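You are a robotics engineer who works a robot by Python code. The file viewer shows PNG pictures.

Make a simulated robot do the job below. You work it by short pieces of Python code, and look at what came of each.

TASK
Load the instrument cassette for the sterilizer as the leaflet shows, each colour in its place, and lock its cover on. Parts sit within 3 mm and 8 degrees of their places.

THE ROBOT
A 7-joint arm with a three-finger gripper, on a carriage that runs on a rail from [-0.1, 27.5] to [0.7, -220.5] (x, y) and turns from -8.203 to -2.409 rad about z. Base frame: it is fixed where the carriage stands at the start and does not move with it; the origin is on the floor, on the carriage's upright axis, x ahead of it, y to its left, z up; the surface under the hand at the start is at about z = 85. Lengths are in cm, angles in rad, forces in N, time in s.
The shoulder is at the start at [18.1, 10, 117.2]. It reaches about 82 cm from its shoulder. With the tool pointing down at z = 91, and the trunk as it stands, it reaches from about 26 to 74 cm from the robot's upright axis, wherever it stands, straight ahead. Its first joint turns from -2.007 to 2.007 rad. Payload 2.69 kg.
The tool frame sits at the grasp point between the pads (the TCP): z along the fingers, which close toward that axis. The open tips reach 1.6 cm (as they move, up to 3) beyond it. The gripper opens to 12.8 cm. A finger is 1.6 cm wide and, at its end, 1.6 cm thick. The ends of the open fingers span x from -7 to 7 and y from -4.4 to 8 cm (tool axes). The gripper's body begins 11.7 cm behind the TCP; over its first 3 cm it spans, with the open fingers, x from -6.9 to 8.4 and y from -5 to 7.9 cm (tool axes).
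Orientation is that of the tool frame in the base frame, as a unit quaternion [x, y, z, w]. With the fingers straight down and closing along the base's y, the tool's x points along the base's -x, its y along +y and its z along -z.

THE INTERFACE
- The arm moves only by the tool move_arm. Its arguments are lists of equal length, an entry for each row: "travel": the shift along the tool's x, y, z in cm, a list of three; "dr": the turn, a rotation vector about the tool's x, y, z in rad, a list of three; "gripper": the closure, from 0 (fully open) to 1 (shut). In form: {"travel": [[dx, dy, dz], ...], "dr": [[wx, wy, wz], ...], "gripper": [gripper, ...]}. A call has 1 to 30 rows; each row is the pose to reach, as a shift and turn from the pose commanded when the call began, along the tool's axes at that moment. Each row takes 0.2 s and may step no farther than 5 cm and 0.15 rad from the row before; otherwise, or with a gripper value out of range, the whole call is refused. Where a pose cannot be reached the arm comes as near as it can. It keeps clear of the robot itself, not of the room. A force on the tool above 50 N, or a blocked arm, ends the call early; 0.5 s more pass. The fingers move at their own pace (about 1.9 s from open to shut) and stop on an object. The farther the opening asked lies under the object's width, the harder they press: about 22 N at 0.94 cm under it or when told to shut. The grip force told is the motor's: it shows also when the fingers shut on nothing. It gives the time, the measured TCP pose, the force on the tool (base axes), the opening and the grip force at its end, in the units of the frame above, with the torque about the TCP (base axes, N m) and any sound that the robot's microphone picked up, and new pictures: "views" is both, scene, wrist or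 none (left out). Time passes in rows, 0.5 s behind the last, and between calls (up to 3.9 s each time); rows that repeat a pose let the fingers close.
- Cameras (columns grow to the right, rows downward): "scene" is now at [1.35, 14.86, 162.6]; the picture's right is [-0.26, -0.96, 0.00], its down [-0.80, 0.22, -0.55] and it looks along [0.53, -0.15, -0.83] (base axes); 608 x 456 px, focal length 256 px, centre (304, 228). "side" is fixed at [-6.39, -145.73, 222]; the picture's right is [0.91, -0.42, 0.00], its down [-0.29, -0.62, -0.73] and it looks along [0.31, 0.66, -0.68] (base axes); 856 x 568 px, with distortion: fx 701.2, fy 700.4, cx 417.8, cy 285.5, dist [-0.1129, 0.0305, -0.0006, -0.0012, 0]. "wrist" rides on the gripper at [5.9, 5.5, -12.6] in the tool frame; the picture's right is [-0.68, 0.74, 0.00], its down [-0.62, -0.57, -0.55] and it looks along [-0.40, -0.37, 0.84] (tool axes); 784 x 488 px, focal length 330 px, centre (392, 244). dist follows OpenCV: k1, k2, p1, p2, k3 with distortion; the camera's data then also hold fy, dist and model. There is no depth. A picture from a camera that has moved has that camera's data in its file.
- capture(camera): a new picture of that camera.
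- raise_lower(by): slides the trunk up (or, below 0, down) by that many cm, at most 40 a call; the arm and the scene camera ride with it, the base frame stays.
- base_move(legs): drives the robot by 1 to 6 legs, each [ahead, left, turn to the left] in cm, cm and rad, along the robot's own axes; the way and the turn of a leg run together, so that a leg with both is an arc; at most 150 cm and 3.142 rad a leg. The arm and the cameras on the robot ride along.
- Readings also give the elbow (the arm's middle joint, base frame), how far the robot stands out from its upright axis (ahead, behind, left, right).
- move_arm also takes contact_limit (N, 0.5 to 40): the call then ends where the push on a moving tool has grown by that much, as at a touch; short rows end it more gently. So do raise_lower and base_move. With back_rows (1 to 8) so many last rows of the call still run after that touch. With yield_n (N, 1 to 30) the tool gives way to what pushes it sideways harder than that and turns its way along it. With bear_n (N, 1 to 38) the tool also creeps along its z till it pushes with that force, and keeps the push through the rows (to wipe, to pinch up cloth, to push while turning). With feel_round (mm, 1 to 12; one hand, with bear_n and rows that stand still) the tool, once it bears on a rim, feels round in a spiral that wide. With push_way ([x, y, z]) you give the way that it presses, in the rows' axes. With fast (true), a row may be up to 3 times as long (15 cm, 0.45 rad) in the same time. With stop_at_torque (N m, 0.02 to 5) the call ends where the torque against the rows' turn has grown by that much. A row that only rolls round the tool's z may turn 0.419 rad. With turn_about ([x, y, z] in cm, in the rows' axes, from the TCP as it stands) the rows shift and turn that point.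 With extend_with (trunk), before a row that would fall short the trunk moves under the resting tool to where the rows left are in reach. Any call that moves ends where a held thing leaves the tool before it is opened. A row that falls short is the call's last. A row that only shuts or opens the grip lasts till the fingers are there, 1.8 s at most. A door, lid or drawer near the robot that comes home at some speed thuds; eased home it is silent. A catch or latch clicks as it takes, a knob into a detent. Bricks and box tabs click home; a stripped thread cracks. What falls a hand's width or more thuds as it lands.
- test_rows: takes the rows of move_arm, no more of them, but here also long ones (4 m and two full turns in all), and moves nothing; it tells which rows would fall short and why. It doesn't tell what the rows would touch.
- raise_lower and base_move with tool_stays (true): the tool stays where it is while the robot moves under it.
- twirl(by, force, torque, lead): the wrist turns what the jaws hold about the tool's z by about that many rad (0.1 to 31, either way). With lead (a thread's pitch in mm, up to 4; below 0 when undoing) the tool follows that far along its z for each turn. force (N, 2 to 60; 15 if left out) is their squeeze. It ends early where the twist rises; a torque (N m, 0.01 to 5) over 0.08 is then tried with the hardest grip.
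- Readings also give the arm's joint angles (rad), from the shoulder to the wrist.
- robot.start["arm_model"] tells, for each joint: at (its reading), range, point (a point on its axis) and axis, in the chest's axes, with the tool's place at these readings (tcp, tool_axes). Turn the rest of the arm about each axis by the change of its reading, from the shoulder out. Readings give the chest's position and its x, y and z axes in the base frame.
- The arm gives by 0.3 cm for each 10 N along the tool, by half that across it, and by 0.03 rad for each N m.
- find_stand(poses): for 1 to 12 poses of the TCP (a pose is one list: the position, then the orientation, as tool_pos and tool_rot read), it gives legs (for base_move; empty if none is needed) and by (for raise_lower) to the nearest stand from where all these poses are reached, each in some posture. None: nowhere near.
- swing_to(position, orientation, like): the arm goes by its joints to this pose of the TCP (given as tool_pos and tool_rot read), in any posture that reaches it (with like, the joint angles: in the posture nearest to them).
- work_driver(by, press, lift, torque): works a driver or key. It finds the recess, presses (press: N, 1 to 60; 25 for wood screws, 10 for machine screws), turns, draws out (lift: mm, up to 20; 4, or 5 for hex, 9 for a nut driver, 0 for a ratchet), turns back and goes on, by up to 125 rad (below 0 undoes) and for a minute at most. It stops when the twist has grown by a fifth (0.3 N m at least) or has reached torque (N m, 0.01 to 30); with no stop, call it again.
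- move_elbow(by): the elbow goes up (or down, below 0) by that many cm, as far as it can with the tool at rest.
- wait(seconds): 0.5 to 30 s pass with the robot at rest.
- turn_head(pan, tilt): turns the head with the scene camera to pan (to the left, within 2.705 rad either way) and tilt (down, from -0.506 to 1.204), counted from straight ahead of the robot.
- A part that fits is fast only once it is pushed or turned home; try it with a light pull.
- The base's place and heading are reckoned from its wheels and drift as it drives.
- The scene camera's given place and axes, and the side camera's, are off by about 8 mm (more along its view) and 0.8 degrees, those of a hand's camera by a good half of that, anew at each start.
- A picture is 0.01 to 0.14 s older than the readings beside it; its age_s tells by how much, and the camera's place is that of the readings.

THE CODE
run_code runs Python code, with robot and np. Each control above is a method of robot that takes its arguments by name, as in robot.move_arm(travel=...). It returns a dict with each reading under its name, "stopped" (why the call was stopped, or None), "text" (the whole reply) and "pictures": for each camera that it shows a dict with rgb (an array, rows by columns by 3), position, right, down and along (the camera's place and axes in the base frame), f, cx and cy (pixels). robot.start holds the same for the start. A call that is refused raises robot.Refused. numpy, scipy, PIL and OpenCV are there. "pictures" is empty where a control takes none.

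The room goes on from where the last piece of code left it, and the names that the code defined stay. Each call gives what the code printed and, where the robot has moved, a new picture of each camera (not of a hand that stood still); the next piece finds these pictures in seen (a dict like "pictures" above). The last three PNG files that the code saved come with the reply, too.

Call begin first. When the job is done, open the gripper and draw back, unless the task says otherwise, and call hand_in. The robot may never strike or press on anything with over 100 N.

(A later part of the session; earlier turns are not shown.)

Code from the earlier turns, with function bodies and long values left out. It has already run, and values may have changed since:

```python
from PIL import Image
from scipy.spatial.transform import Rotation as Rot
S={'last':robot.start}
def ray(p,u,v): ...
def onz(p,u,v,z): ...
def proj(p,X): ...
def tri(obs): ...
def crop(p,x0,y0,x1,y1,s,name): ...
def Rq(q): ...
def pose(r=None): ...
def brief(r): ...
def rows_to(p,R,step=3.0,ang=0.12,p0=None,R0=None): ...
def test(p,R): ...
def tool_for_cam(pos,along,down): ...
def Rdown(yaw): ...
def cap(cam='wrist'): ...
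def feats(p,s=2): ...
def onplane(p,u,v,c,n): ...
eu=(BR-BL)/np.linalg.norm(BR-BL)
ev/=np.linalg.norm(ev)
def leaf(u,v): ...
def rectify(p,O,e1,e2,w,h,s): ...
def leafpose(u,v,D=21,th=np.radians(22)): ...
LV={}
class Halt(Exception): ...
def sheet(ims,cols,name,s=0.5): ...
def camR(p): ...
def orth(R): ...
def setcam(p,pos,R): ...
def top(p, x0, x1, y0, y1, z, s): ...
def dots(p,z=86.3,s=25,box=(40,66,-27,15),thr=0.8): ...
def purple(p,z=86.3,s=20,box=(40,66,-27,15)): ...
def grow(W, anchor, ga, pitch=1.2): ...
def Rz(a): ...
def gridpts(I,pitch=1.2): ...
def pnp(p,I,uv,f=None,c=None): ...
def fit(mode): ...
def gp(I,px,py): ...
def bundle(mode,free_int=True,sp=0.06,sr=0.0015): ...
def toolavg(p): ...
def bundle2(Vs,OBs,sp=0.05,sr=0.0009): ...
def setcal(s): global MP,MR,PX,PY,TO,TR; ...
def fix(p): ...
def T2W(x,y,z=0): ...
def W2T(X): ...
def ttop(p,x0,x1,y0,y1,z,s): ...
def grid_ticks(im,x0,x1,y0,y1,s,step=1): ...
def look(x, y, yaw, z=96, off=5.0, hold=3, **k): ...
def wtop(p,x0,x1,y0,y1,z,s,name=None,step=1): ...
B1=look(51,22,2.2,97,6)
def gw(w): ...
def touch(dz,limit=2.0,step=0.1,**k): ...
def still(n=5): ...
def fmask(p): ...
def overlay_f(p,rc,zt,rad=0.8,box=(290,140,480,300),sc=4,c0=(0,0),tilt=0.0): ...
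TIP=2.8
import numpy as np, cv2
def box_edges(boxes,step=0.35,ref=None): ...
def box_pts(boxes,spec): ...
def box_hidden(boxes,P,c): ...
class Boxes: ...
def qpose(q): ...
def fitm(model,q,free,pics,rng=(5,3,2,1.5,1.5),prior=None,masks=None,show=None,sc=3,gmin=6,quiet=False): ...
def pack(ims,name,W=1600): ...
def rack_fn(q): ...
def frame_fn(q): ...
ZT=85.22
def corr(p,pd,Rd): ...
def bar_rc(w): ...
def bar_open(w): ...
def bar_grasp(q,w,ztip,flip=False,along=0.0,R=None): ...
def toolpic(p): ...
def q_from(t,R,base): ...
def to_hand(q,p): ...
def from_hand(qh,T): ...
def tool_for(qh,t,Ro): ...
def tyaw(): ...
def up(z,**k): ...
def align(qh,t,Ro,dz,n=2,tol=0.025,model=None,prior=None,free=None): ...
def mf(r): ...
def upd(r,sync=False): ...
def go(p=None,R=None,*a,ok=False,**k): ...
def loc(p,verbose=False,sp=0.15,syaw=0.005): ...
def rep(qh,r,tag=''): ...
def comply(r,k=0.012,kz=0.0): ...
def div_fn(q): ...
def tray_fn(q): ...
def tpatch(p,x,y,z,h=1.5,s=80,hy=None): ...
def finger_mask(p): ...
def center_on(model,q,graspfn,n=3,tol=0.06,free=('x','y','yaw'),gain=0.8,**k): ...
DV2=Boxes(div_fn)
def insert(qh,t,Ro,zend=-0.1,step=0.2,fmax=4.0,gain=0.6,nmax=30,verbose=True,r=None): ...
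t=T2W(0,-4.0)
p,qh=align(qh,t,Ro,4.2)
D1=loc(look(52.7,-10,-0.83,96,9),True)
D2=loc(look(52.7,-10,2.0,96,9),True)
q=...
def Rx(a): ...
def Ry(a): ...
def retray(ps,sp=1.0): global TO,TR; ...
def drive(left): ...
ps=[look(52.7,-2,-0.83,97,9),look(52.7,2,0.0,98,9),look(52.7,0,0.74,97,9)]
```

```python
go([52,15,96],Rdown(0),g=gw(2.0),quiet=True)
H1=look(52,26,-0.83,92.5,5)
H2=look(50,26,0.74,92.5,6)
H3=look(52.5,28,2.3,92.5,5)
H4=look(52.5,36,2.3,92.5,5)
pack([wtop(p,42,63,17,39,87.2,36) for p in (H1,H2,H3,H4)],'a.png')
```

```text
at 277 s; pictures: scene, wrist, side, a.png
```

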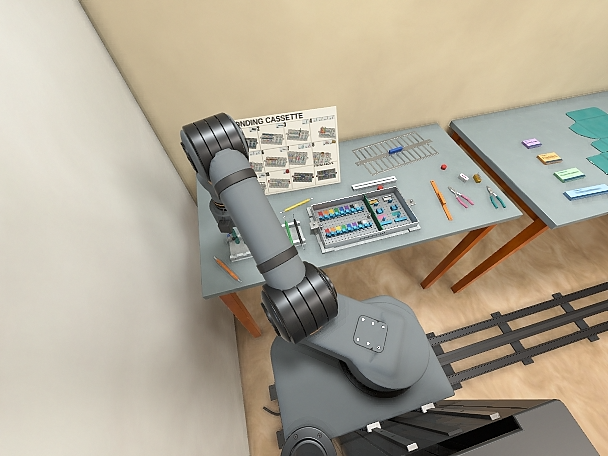

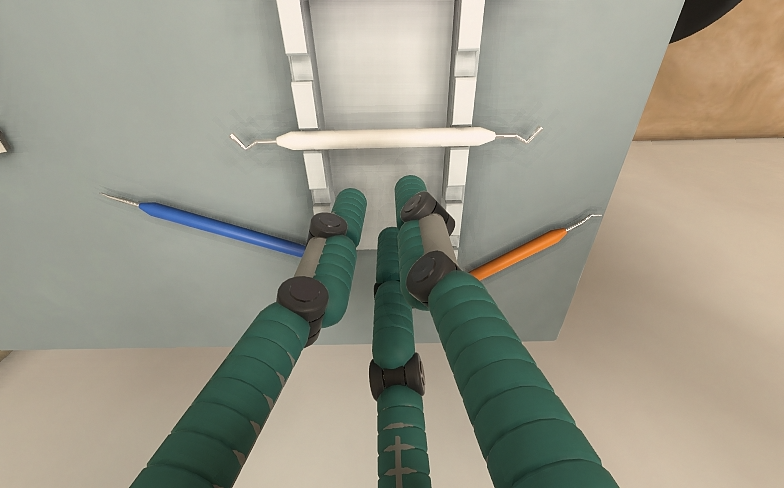

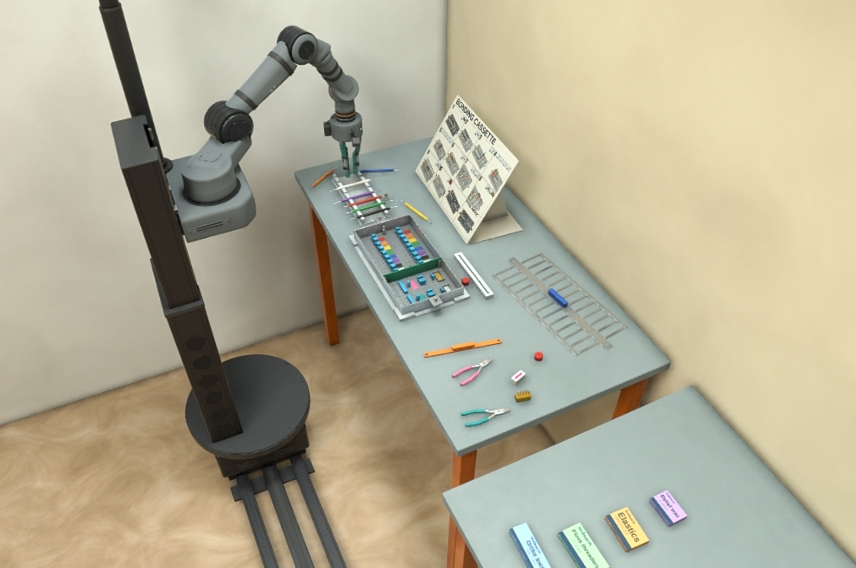

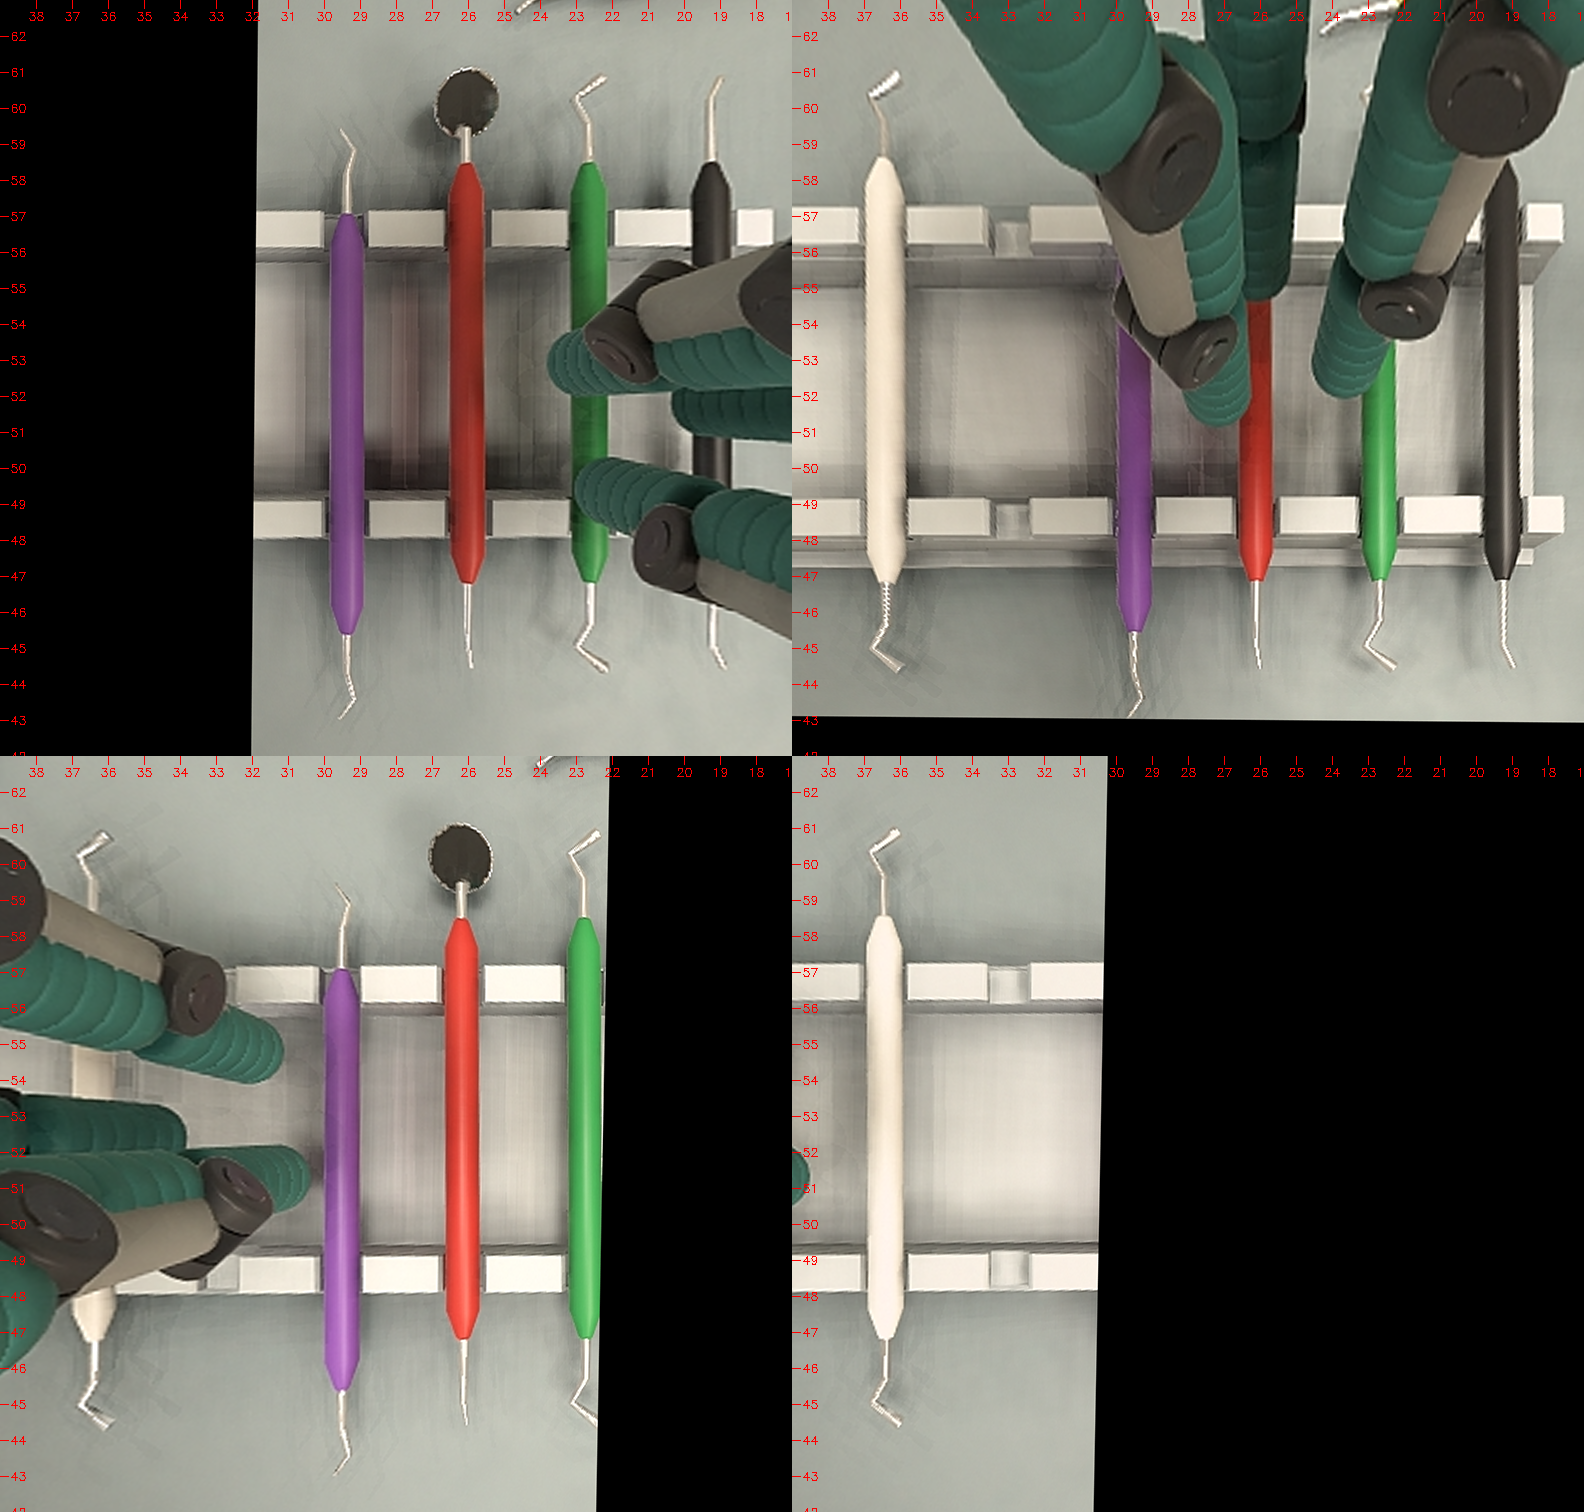

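```python
class Rod:
    def pts(s,q,c,vis=False):
        r,a,b,r2=q['r'],q['a'],q['b'],q['r2']; P=[];Tn=[]
        v=np.array([0,c[1],c[2]]); D=np.linalg.norm(v); v/=D; n=np.array([0,-v[2],v[1]])
        st=[(f*a,r,0) for f in np.linspace(-.97,.97,31)]+[(sg*(a+f*(b-a)),r+f*(r2-r),sg*(r2-r)/(b-a)) for sg in(-1,1) for f in (.25,.45,.65,.85)]
        for x,rr,sl in st:
            for sg in(-1,1):
                k=np.clip((rr+sl*(c[0]-x))/D,-.9,.9); u=v*k+sg*n*np.sqrt(1-k*k); P.append(u*rr+[x,0,0]); Tn.append(u*sl+[1,0,0])
        for sg in(-1,1):
            for ph in (-.9,-.6,-.3,0,.3,.6,.9):
                P.append((v*np.cos(ph)+n*np.sin(ph))*r2+[sg*b,0,0]); Tn.append(-v*np.sin(ph)+n*np.cos(ph))
        P=np.array(P);Tn=np.array(Tn)
        return (P,Tn,np.ones(len(P),bool)) if vis else (P,Tn)
RD=Rod(); RQ=dict(r=0.475,a=5.0,b=5.83,r2=0.2)
I_={}
for n,(x,y),ps in [('red',(52.65,26.1),[H1,H2,H3]),('green',(52.65,22.72),[H1,H2,H3]),('purple',(51.25,29.45),[H1,H2,H3]),('black',(52.65,19.3),[H1,H2,fix(B1)]),('white',(52.7,36.4),[H2,H3,H4])]:
    I_[n]=fitm(RD,dict(RQ,x=x,y=y,z=87.15,yaw=0.004),['x','y','z','yaw','r','a','b','r2'],ps,rng=(3,2,1.5,1.5),show='a.png' if n=='red' else None)
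pack([rectify(LV['a'],leaf(34.5,5.5),eu,ev,3.5,4.0,200),rectify(LV['c'],leaf(4.2,14.5),eu,ev,3.5,4.0,200),rectify(LV['d'],leaf(20.7,13.5),eu,ev,3.5,2.5,200),rectify(LV['c'],leaf(11.8,14.2),eu,ev,4.6,4,150)],'b.png',1450)
```

```text
{'x': 52.63, 'y': 26.13, 'z': 87.47, 'yaw': 0.0038, 'r': 0.45, 'a': 4.95, 'b': 5.71, 'r2': 0.18} n [89, 47, 92] med 0.20
{'x': 52.65, 'y': 22.76, 'z': 87.42, 'yaw': 0.0052, 'r': 0.45, 'a': 4.96, 'b': 5.72, 'r2': 0.19} n [70, 42, 55] med 0.19
{'x': 51.25, 'y': 29.41, 'z': 87.47, 'yaw': -0.001, 'r': 0.46, 'a': 4.99, 'b': 5.72, 'r2': 0.16} n [92, 57, 92] med 0.29
{'x': 52.72, 'y': 19.29, 'z': 87.19, 'yaw': 0.0041, 'r': 0.46, 'a': 5.04, 'b': 5.83, 'r2': 0.17} n [27, 73, 92] med 0.13
{'x': 52.68, 'y': 36.45, 'z': 87.12, 'yaw': 0.0046, 'r': 0.46, 'a': 5.07, 'b': 5.86, 'r2': 0.19} n [92, 16, 92] med 0.09
at 277 s; pictures: a.png, b.png
```

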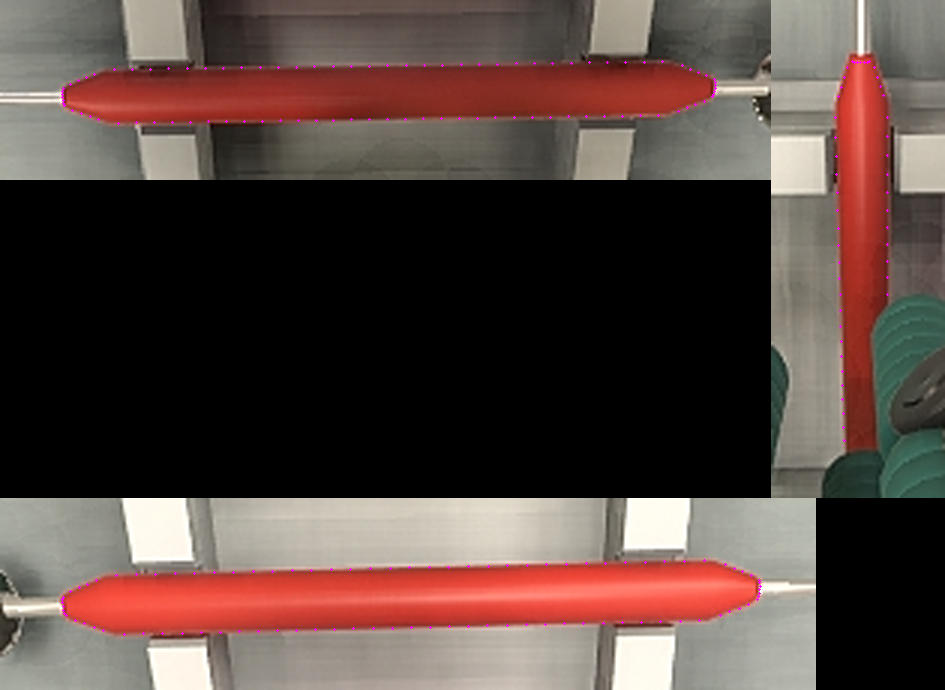

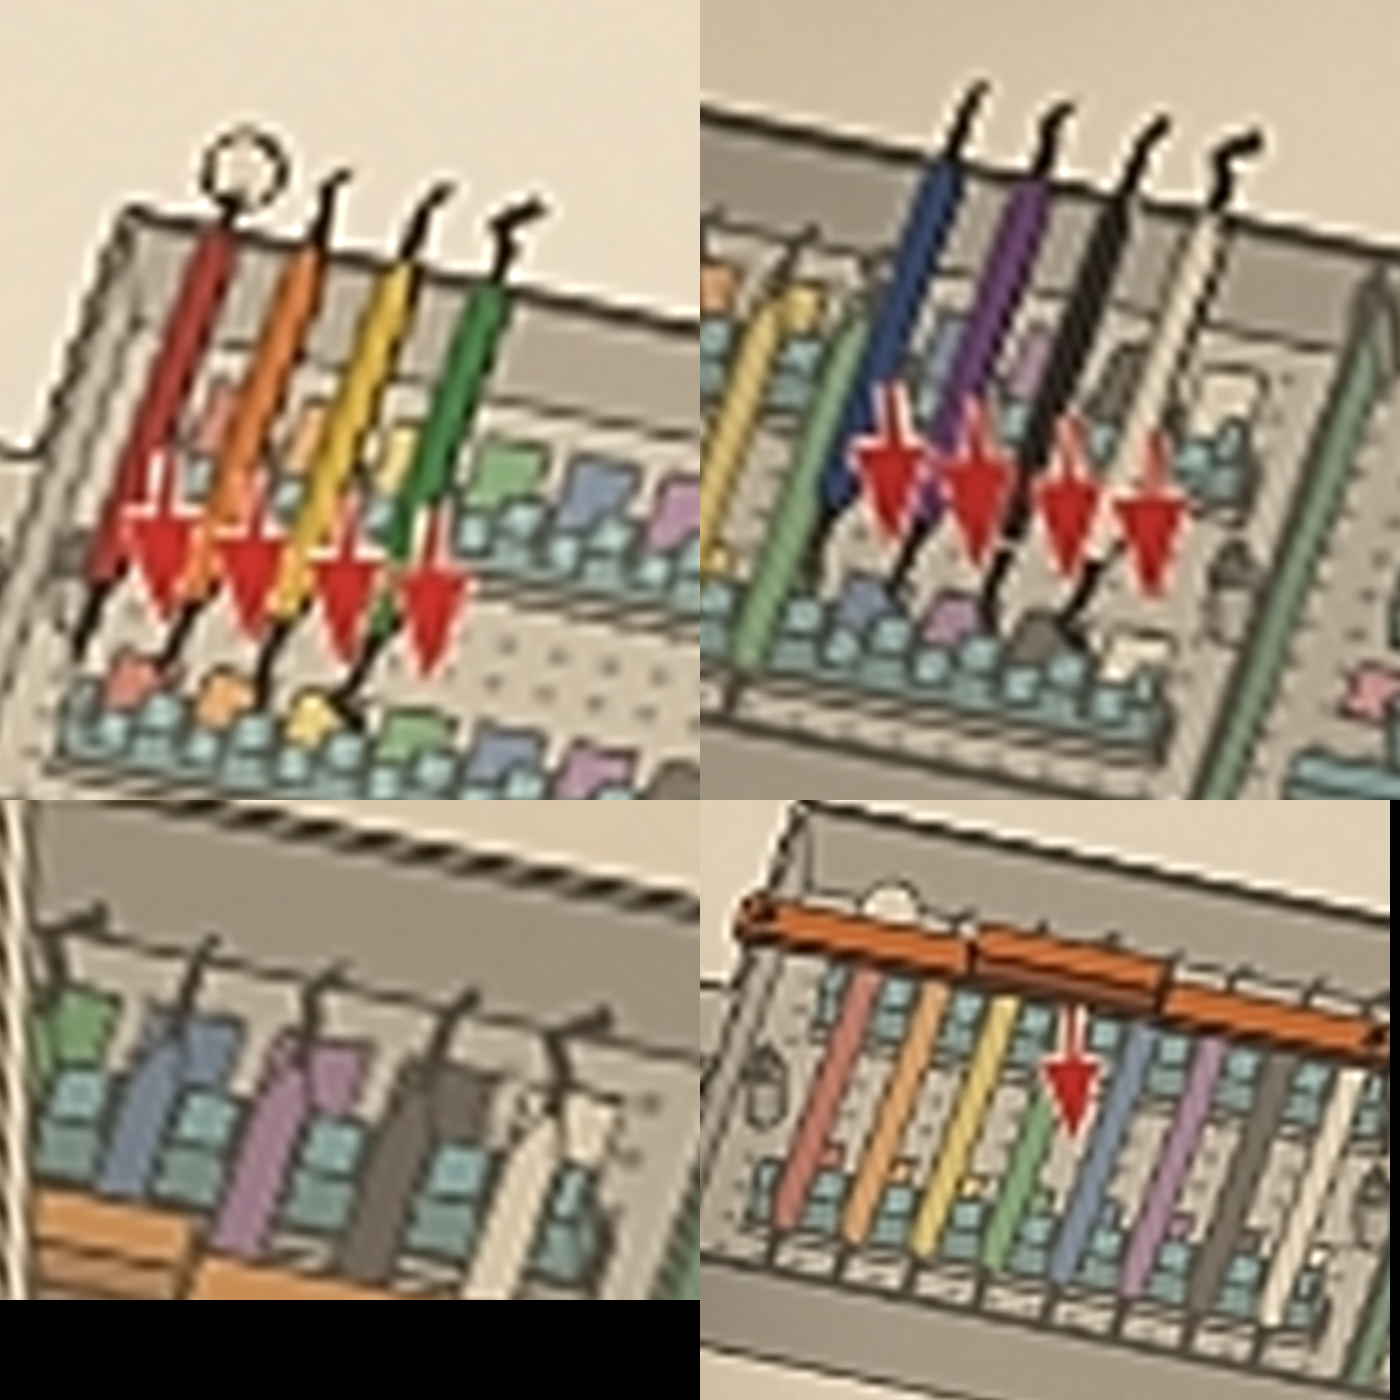

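```python
RQ=dict(r=0.465,a=5.02,b=5.82,r2=0.19); WR=0.94
def rod_grasp(q,depth=0.45,tilt=0.0,w=None,along=0.0,k=-np.pi/3):
    # single finger on the rod's right side (-y for yaw 0); tilt>0 raises the left (+y) side
    w=w or WR
    Ro=Rz(q['yaw']); R=Ro@Rx(tilt)@Rdown(k); n=Ro@Rx(tilt)@np.array([0,-1.,0])
    c=np.array([q['x'],q['y'],q['z']])+along*Ro[:,0]
    return c-n*bar_rc(w)/4-R[:,2]*(TIP-depth), R
def pick_rod(q,depth=0.45,tilt=0.0,pre=2.35,zfree=True,safe=96):
    pg,Rg=rod_grasp(q,depth,tilt); tt=test(pg,Rg); assert 'every row' in tt,tt
    go(pg-Rg[:,2]*2.2,Rg,g=gw(pre),hold=3,quiet=True)
    p,q=center_on(RD,q,lambda q:(lambda a:(a[0]-a[1][:,2]*1.6,a[1]))(rod_grasp(q,depth,tilt)),n=1)
    go(S['cp']+Rg[:,2]*1.6,step=0.3,contact_limit=3,hold=2,quiet=True)
    p,q=center_on(RD,q,lambda q:rod_grasp(q,depth,tilt))
    return p,q
def hand_rod(qh0,p,show=None):
    # rod pose in the hand: side offset and direction follow from the three-finger grip; fit place along it, depth and pitch
    d=np.array([np.cos(qh0['yaw']),np.sin(qh0['yaw']),0]); n=np.array([d[1],-d[0],0])
    class M:
        def pts(s,q,c,vis=False):
            Rr=Ry(q['pt']); off=np.array([q['u'],-bar_rc(WR)/4,q['dz']]); o=RD.pts(q,(c-off)@Rr,vis)
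            return (o[0]@Rr.T+off,o[1]@Rr.T)+tuple(o[2:])
    c=qpose(qh0)[0]; yaw=np.round(qh0['yaw']/(np.pi/3))*np.pi/3
    f=fitm(M(),dict(RQ,x=0,y=0,z=0,yaw=yaw,u=c@d,dz=c[2],pt=0),['u','dz','pt'],[toolpic(p)],rng=(4,3,2,1.5,1.5),show=show,prior=dict(pt=0.05))
    t=Rz(yaw)@np.array([f['u'],-bar_rc(WR)/4,f['dz']])
    return dict(RQ,x=t[0],y=t[1],z=t[2],yaw=yaw,pitch=f['pt'],roll=0)
q=dict(RQ,x=52.63,y=26.13,z=87.25,yaw=0.004)
go([52.6,27,94],Rdown(0.6),quiet=True)
p,q=pick_rod(q,0.5); qh0=to_hand(q,p); print(qpose(qh0)[0],qh0['yaw'])
go(g=gw(1.95),hold=1,quiet=True); r=go(g=gw(1.0),hold=4)
p=fix(cap()); qh=hand_rod(qh0,p); print('rod z',from_hand(qh,p['T'])['z'])
go(S['cp']+[0,0,2.0],step=0.3,hold=2,contact_limit=5)
p=fix(cap()); qh=hand_rod(qh,p,'a.png')
```

```text
centre err [ 0.14 -0.14 -0.61] mrad [-1.24  0.68 -1.21]
centre err [ 0.07 -0.03 -0.17] mrad [-2.23  0.1  -3.02]
centre err [-0.   -0.   -0.13] mrad [-2.7  -0.22 -2.64]
centre err [0.05 0.03 0.09] mrad [-1.99  0.14 -2.72]
[ 0.37 -0.15 -2.21] 1.0444804218550559
t 290.6 pos [52.73 26.58 89.5 ] rv [0.5  0.87 0.   0.  ] F [0.3, -0.5, -0.4] T [0.05, 0.01, 0.0] w 1.61 ff 13.5 stop None
{'u': 0.08, 'dz': -2.29, 'pt': -0.0} n [53] med 0.25
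rod z 87.15728355618167
t 292.6 pos [52.69 26.48 91.42] rv [ 0.5   0.87  0.   -0.  ] F [-0.2, 0.7, -0.2] T [0.01, -0.02, -0.04] w 1.61 ff 12.7 stop None
{'u': 0.08, 'dz': -2.29, 'pt': -0.0} n [53] med 0.23
at 293 s; pictures: scene, wrist, side, a.png
```

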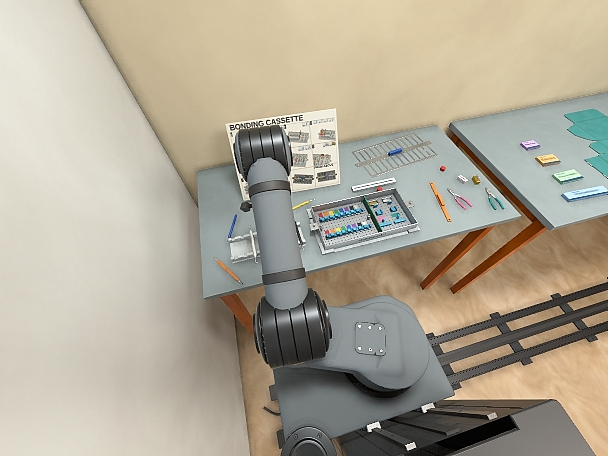

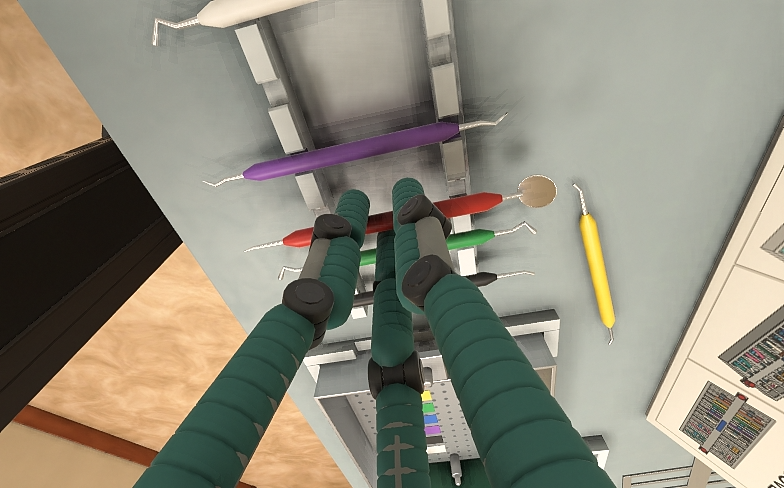

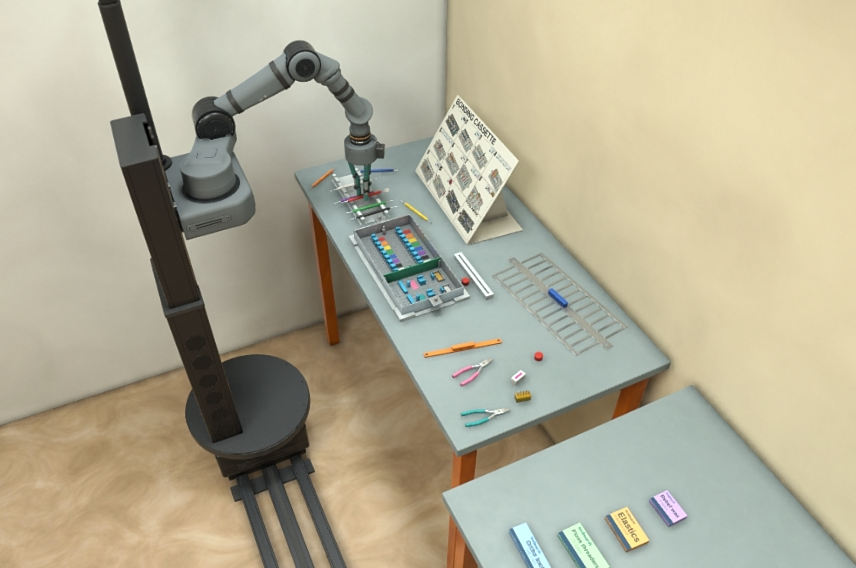

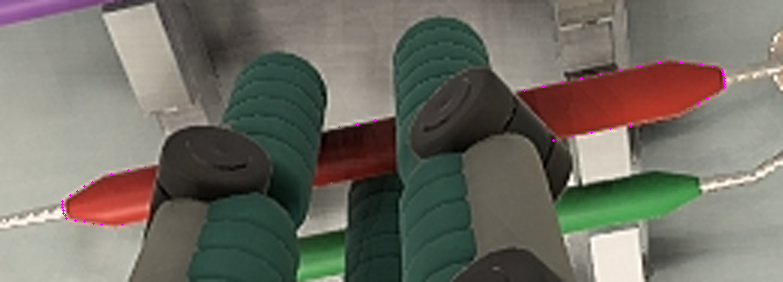

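```python
SLOT=dict(zip(['red','orange','yellow','green','blue','purple','black','white'],[6.95+(3.5-i)*2.2 for i in range(8)]))
def rep(qh,r,tag=''):
    p=loc(cap()); q=from_hand(qh,p['T']); print(tag,'F',mf(r),'T',r['ft_torque'],'obj',W2T(qpose(q)[0]),'ypr',(np.array([(q['yaw']-tyaw()+np.pi/4)%(np.pi/2)-np.pi/4,q['pitch'],q['roll']])*1000).round(0),'w',r['gripper_width'],'n',len(p['ob'][0]) if 'ob' in p else 0); return p
up(95)
t=T2W(0,SLOT['red'],1.63); Ro=Rz(tyaw()); pd,Rd=tool_for(qh,t,Ro)
go(np.r_[pd[:2],95],Rd,quiet=True)
go(pd+[0,0,3.0],step=1.0,hold=2,quiet=True)
p,qh=align(qh,t,Ro,2.8,n=1)
go(S['cp']+[0,0,-1.5],step=0.3,contact_limit=3,hold=2,quiet=True)
p,qh=align(qh,t,Ro,1.2,n=1)
r,p=insert(qh,t,Ro,zend=-0.3,step=0.17,fmax=2.5)
```

```text
align err [ 0.07 -0.01 -0.14] mrad [-1.97  0.83 -3.95] dots 32
align err [ 0.01  0.02 -0.05] mrad [-2.24  1.09  4.92] dots 31
align err [ 0.08 -0.08 -0.12] mrad [-2.06  1.44  4.6 ] dots 29
align err [ 0.01  0.05 -0.02] mrad [ 5.95 -1.02 -4.09] dots 31
 F [-0.04 -0.16 -0.07] T [0.01, -0.01, 0.02] obj [-0.03 14.6   2.68] ypr [ 4.  2. -6.] w 1.61 n 29
 F [ 0.39  0.23 -0.29] T [-0.02, 0.02, 0.0] obj [ 0.09 14.68  2.56] ypr [-5. -1.  2.] w 1.61 n 31
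 F [ 0.07  0.16 -0.2 ] T [0.0, 0.0, -0.02] obj [ 0.   14.7   2.35] ypr [-5. -1.  2.] w 1.61 n 30
 F [ 0.32  0.09 -0.05] T [-0.01, 0.0, -0.01] obj [-0.02 14.61  2.16] ypr [ 4. -1.  3.] w 1.61 n 32
 F [-0.41  0.05 -0.01] T [0.02, 0.0, -0.05] obj [-0.03 14.62  1.99] ypr [ 4. -1.  2.] w 1.61 n 31
 F [ 0.11 -0.24  0.41] T [0.01, 0.02, 0.01] obj [-0.04 14.62  1.88] ypr [ 4. -1.  2.] w 1.61 n 29
 F [-0.03 -0.97  0.  ] T [-0.02, 0.02, -0.06] obj [-0.   14.67  1.68] ypr [ 2. -1.  2.] w 1.61 n 31
 F [-0.37 -2.45  0.38] T [-0.06, -0.01, -0.07] obj [ 0.02 14.67  1.6 ] ypr [ 2. -1.  1.] w 1.61 n 31
 F [ 0.08 -0.78  1.74] T [-0.01, -0.02, -0.05] obj [ 0.02 14.67  1.47] ypr [ 3. -2.  2.] w 1.61 n 29
 F [-0.01  0.09  7.27] T [-0.02, 0.06, -0.04] obj [ 0.02 14.67  1.46] ypr [ 3. -2.  1.] w 1.61 n 28
at 311 s; pictures: scene, wrist, side
```

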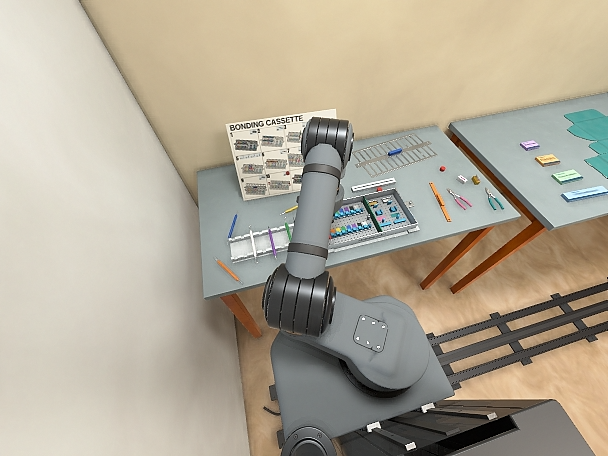

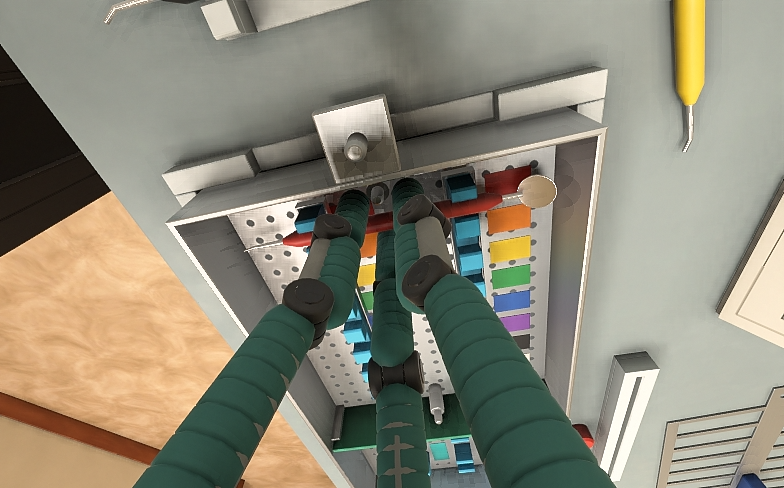

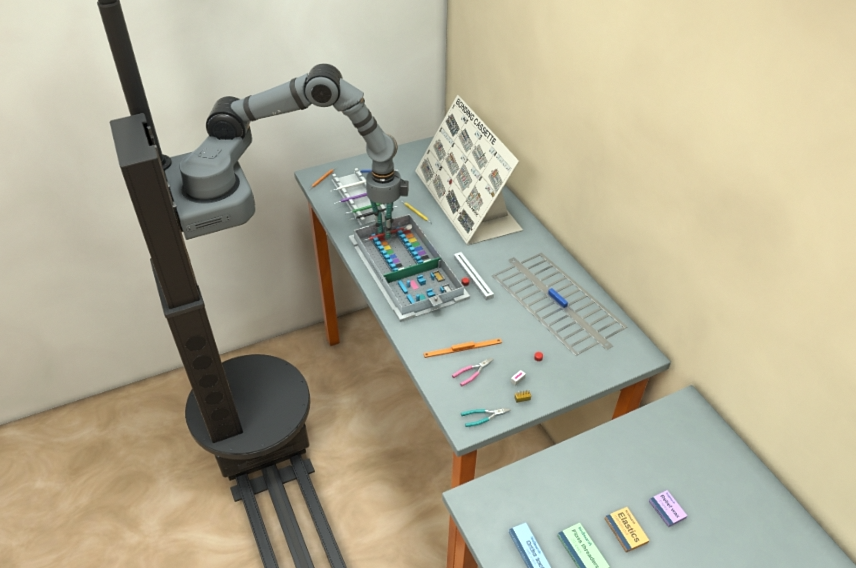

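```python
r=go(S['cp']+[0,0,0.2],hold=2,quiet=True)
r=go(g=gw(2.15),hold=4); up(93.5,step=0.7)
def tview(p,x0=-9.5,x1=9.5,y0=-4.5,y1=18,z=1.46,s=50,name='a.png'):
    im=grid_ticks(ttop(p,x0,x1,y0,y1,z,s),x0,x1,y0,y1,s)
    if name: Image.fromarray(im).save(name)
    return im
def checkrod(n,p,z=1.46):
    c=T2W(0,SLOT[n],z); q=fitm(RD,dict(RQ,x=c[0],y=c[1],z=c[2],yaw=tyaw()),['x','y','yaw'],p if isinstance(p,list) else [p],rng=(5,3,2,1.5),quiet=True); print(n,W2T(qpose(q)[0])-[0,SLOT[n],z],'yaw %.3f'%(q['yaw']-tyaw())); return q
c=T2W(0,14.65); p=loc(look(c[0],c[1],-0.9,93.5,2.5),True); checkrod('red',p); tview(p,y0=5);
```

```text
t 312.7 pos [52.77  8.78 89.08] rv [0.5  0.87 0.   0.  ] F [-0.8, 0.9, -0.5] T [-0.02, 0.06, 0.02] w 2.14 ff 0.1 stop None
loc n 80 d [ 0.01 -0.    0.  ] [ 0.62 -0.73  0.38] rms 0.15
red [ 0.05  0.04 -0.  ] yaw 0.002
at 316 s; pictures: scene, wrist, side, a.png
```

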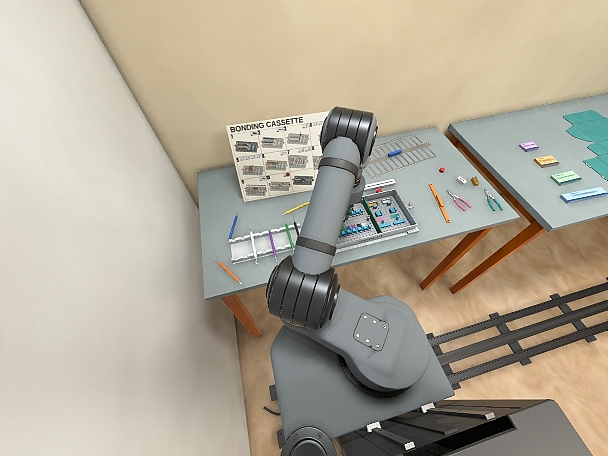

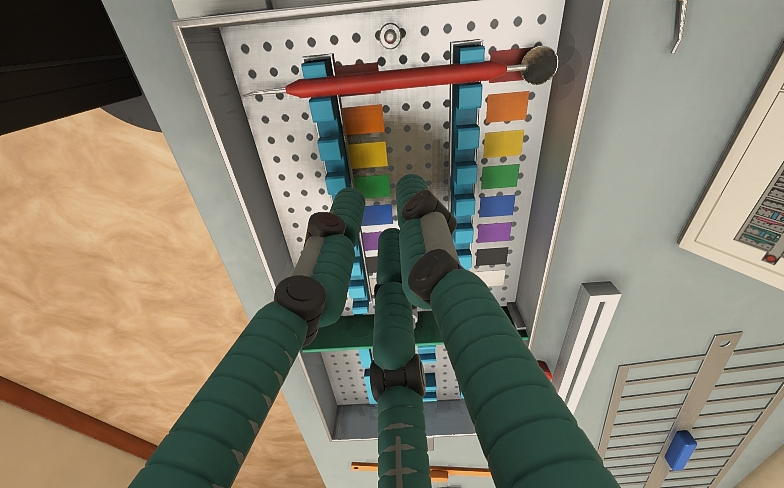

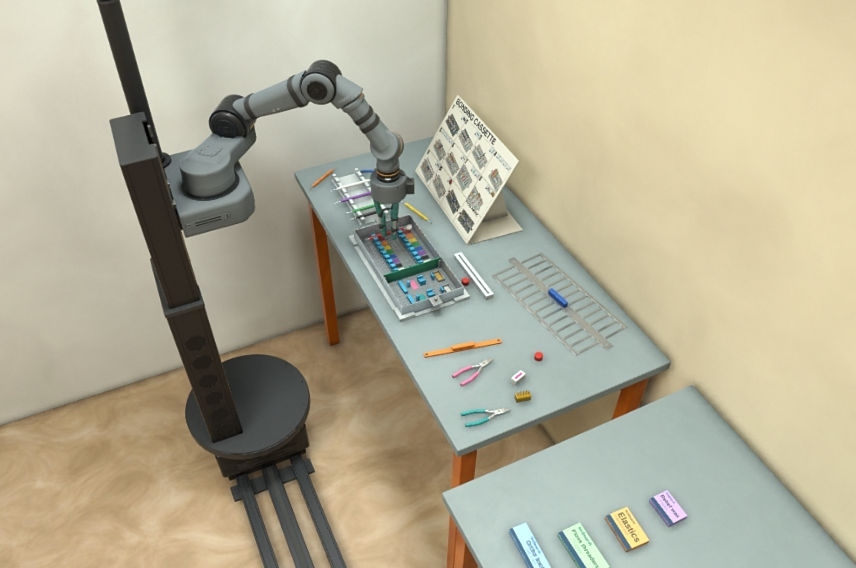

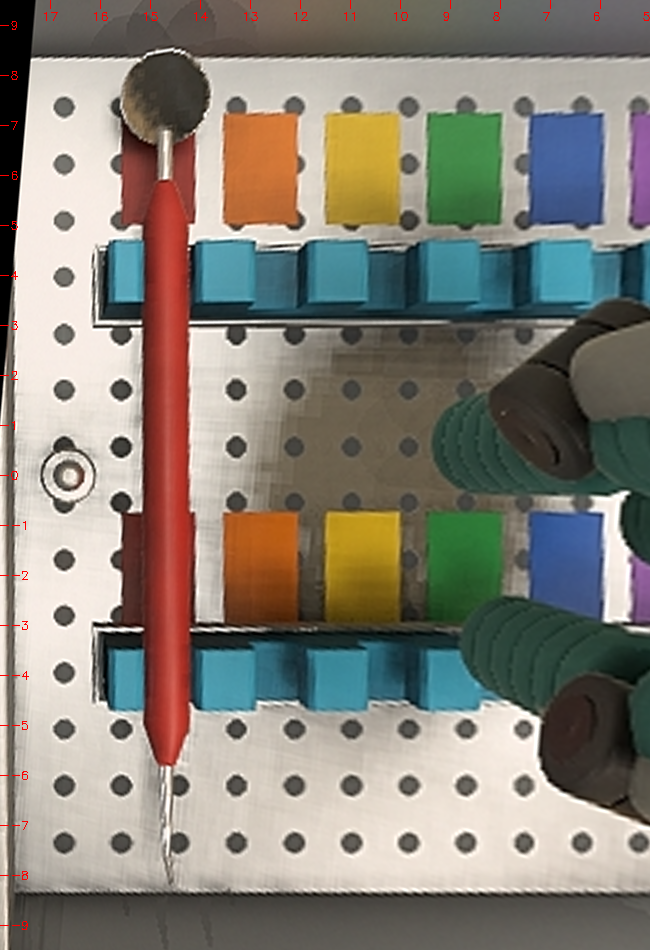

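```python
up(96)
go([48,35,96],Rdown(0.0),quiet=True)
O1=look(45.5,46.5,-0.35,92,4); print(S['last']['joint angles'])
up(94); O2=look(63.5,43,-1.15,92,3); print(S['last']['joint angles'])
up(94); O3=look(65.7,16,0.9,92,4); print(S['last']['joint angles'])
pack([wtop(O1,36,54,40,54,85.67,48),wtop(O2,54,73,37,49,85.67,48),wtop(O3,60,72,6,26,85.67,48)],'a.png')
```

```text
[-1.382, 1.068, 0.974, 1.674, -0.136, 0.571, 0.511]
[-0.986, 0.766, 1.196, 1.098, -0.265, 0.993, 1.107]
[-0.298, 0.36, 1.243, 0.99, -0.288, 1.063, -1.25]
at 329 s; pictures: scene, wrist, side, a.png
```

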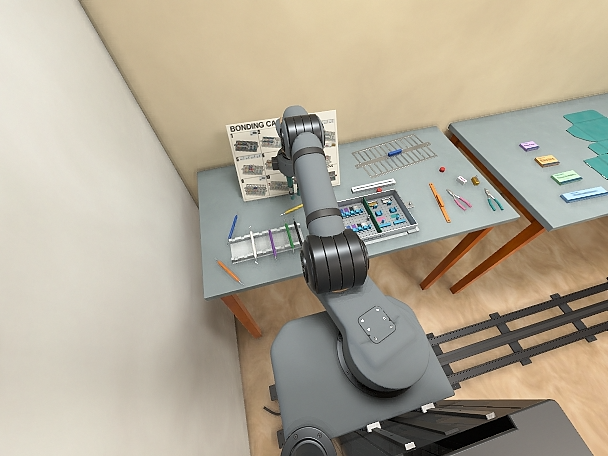

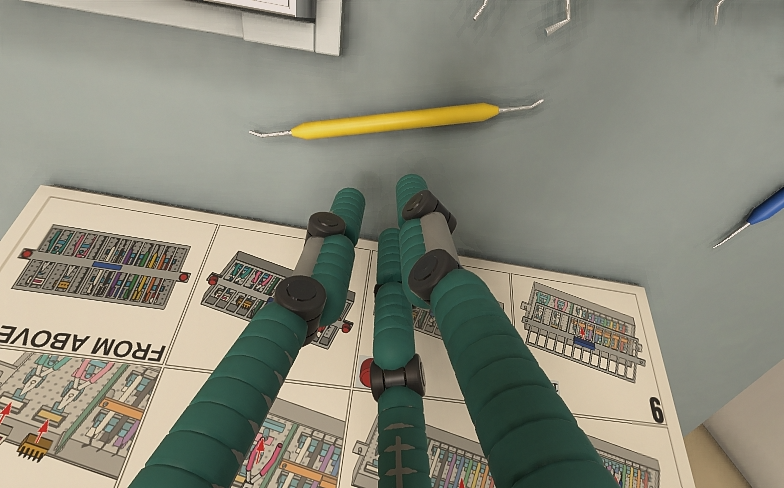

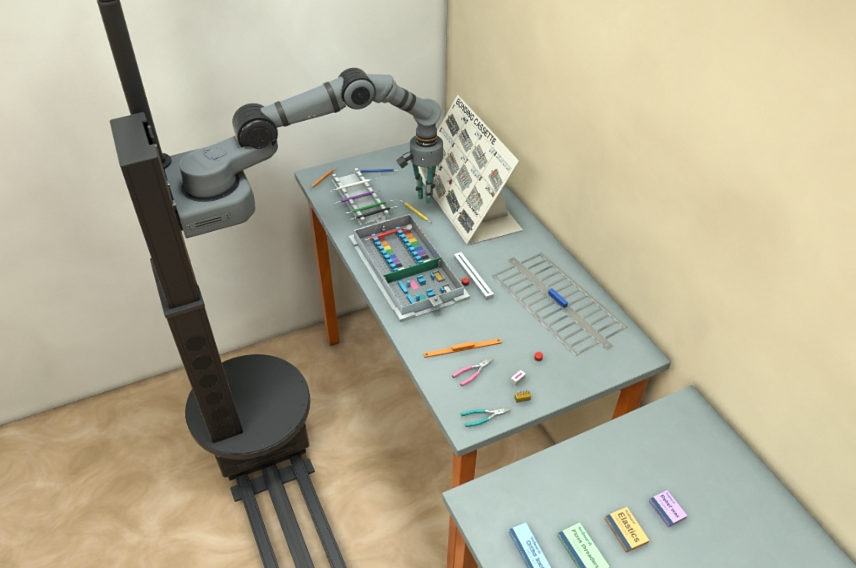

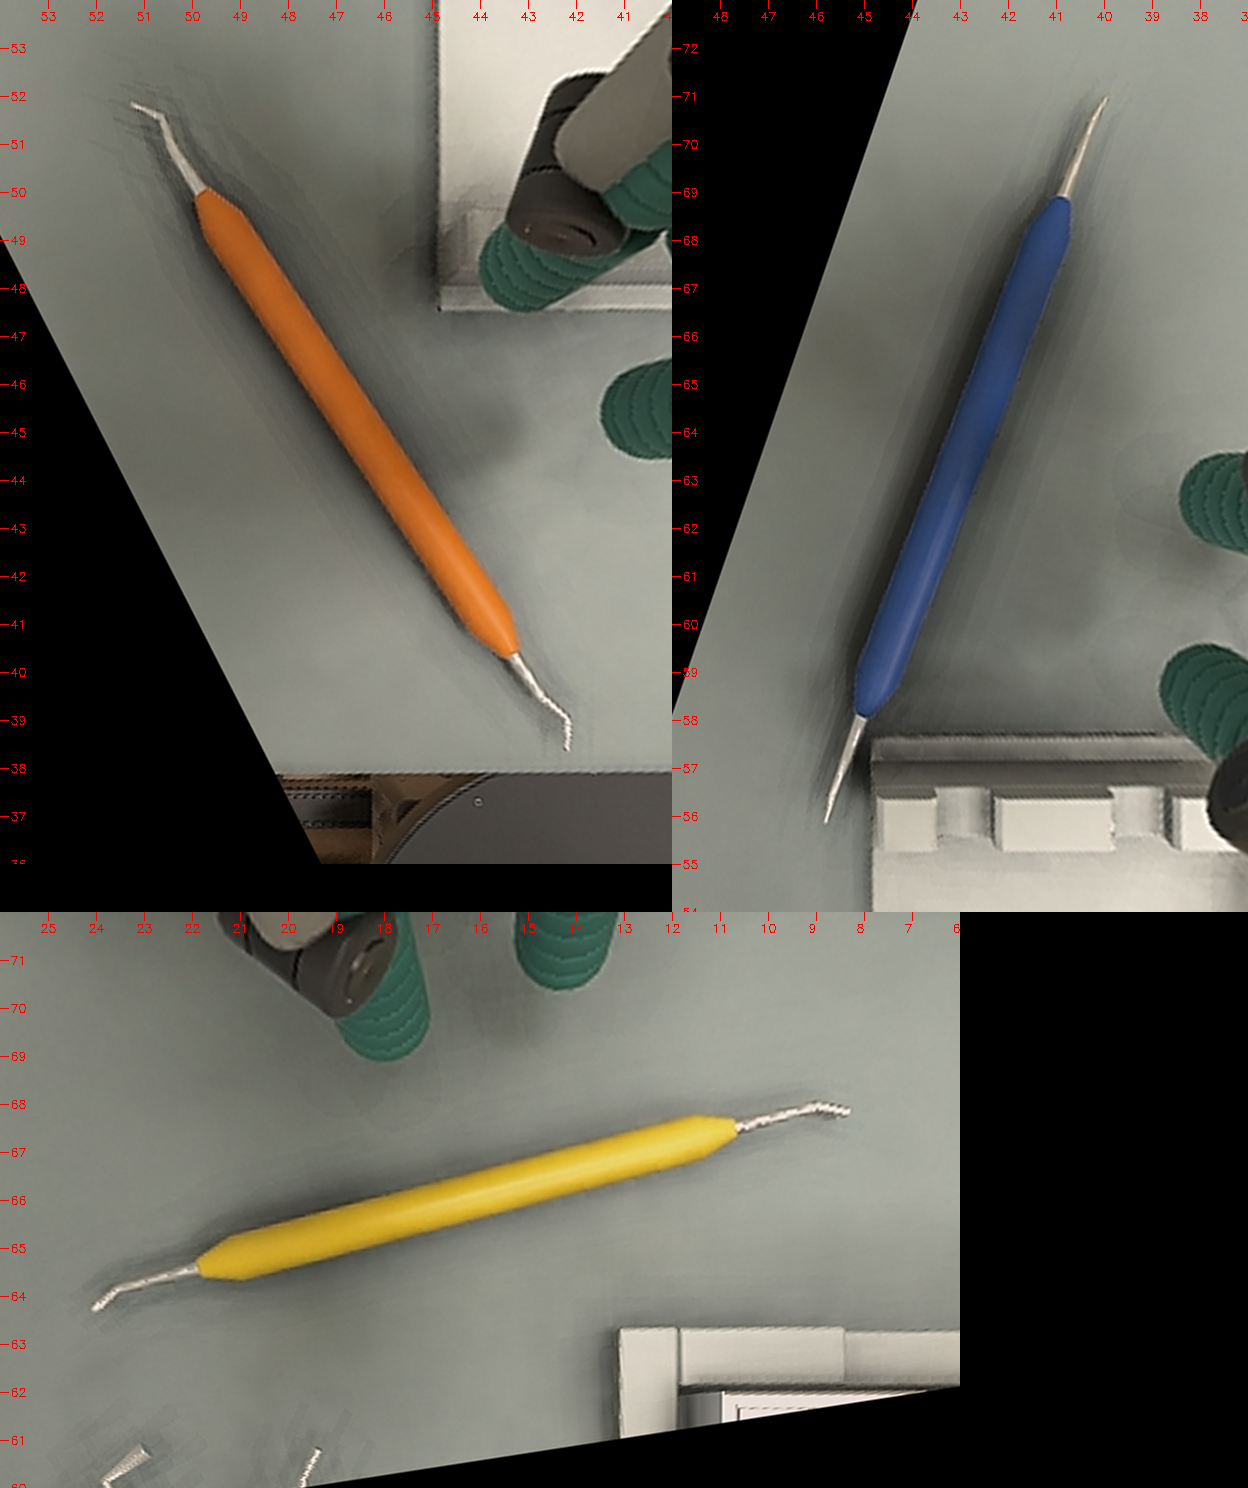

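```python
WR=0.82; RQ=dict(r=0.455,a=5.02,b=5.82,r2=0.19); ZR=ZT+0.43
def curyaw():
    r=S['last']; return np.arctan2(-S['cR'][1,0],-S['cR'][0,0])
def goyaw(p,y0,y1,**k):
    # turn the down-pointing tool from yaw y0 to y1 the long or short way, while going to p
    a=S['cp'].copy(); n=int(np.ceil(abs(y1-y0)/1.5)) or 1
    for i in range(1,n+1): r=go(a+(np.asarray(p)-a)*i/n,Rdown(y0+(y1-y0)*i/n),quiet=True,**k)
    return r
def pick_table_rod(q):
    pg,Rg=rod_grasp(q,0.36)
    go(pg+[0,0,2.0],Rg,g=gw(2.5),hold=3,quiet=True)
    p,q=center_on(RD,q,lambda q:(lambda a:(a[0]+[0,0,1.2],a[1]))(rod_grasp(q,0.36)),n=2)
    go(S['cp']+[0,0,-0.8],step=0.3,contact_limit=3,quiet=True)
    p,q=center_on(RD,q,lambda q:(lambda a:(a[0]+[0,0,0.4],a[1]))(rod_grasp(q,0.36)),n=2)
    r=touch(0.8,2.5,0.07); p=fix(cap()); print('tips at',p['T'][0][2]-TIP)
    assert r['stopped']
    go(S['cp']+[0,0,0.07],hold=2,quiet=True); p=fix(cap())
    q=fitm(RD,dict(q,z=p['T'][0][2]-TIP+0.37),['x','y','yaw'],[p],rng=(3,2,1.5,1.5),quiet=True); qh0=to_hand(q,p); print(qpose(qh0)[0],qh0['yaw'])
    go(g=gw(1.95),hold=1,quiet=True); r=go(g=gw(0.9),hold=4)
    go(S['cp']+[0,0,2.0],step=0.3,hold=2)
    p=fix(cap()); return hand_rod(qh0,p,'a.png')
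qo=fitm(RD,dict(RQ,x=45.2,y=46.55,z=ZR,yaw=0.595+np.pi),['x','y','yaw'],[O1])
qb=fitm(RD,dict(RQ,x=63.5,y=42.95,z=ZR,yaw=-0.37),['x','y','yaw'],[O2])
qy=fitm(RD,dict(RQ,x=66.05,y=16.3,z=ZR,yaw=-1.316),['x','y','yaw'],[O3])
go([62,18,95],quiet=True)
goyaw([45.3,46.3,95],0.9,qo['yaw']-np.pi/3); print(S['last']['joint angles'])
qh=pick_table_rod(qo)
```

```text
{'x': 45.23, 'y': 46.6, 'yaw': 3.7347} n [87] med 0.24
{'x': 63.55, 'y': 42.95, 'yaw': -0.3691} n [90] med 0.19
{'x': 66.08, 'y': 16.21, 'yaw': -1.314} n [91] med 0.22
[-0.918, 0.346, 0.792, 1.958, -0.115, 0.452, -2.232]
centre err [ 0.21 -0.18 -0.88] mrad [-1.02  2.54 -0.11]
centre err [ 0.02  0.02 -0.26] mrad [-1.05  2.22  0.05]
centre err [ 0.04 -0.03  0.1 ] mrad [-1.    2.81  0.09]
centre err [-0.02 -0.07  0.06] mrad [0.2  1.52 0.23]
centre err [0.03 0.06 0.04] mrad [-1.54  2.58  1.66]
STOP: stopped in row 10: the force on the tool changed by as much as was asked; the commanded pose now lies on the row's line, as far along as the tool got
t 342.4 pos [45.63 46.1  87.97] rv [ 0.97 -0.22  0.   -0.  ] F [0.4, 0.3, 0.8] T [-0.03, -0.01, 0.01] w 2.55 ff 0.0 stop stopped in row 10: the force on the tool changed by as much as was asked; the commanded pose now lies on the row's line, as far along as the tool got
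tips at 85.1423584813127
[ 0.43 -0.31 -2.43] 1.0476998203484325
t 345.5 pos [45.55 46.05 88.01] rv [ 0.97 -0.22  0.   -0.  ] F [-0.5, 0.2, 0.1] T [-0.02, 0.0, 0.01] w 1.69 ff 16.8 stop None
t 347.4 pos [45.39 46.17 89.95] rv [ 0.97 -0.22  0.   -0.  ] F [0.2, -0.4, 0.6] T [-0.02, 0.0, 0.0] w 1.69 ff 17.6 stop None
{'u': -0.05, 'dz': -2.46, 'pt': -0.01} n [54] med 0.25
at 347 s; pictures: scene, wrist, side, a.png
```

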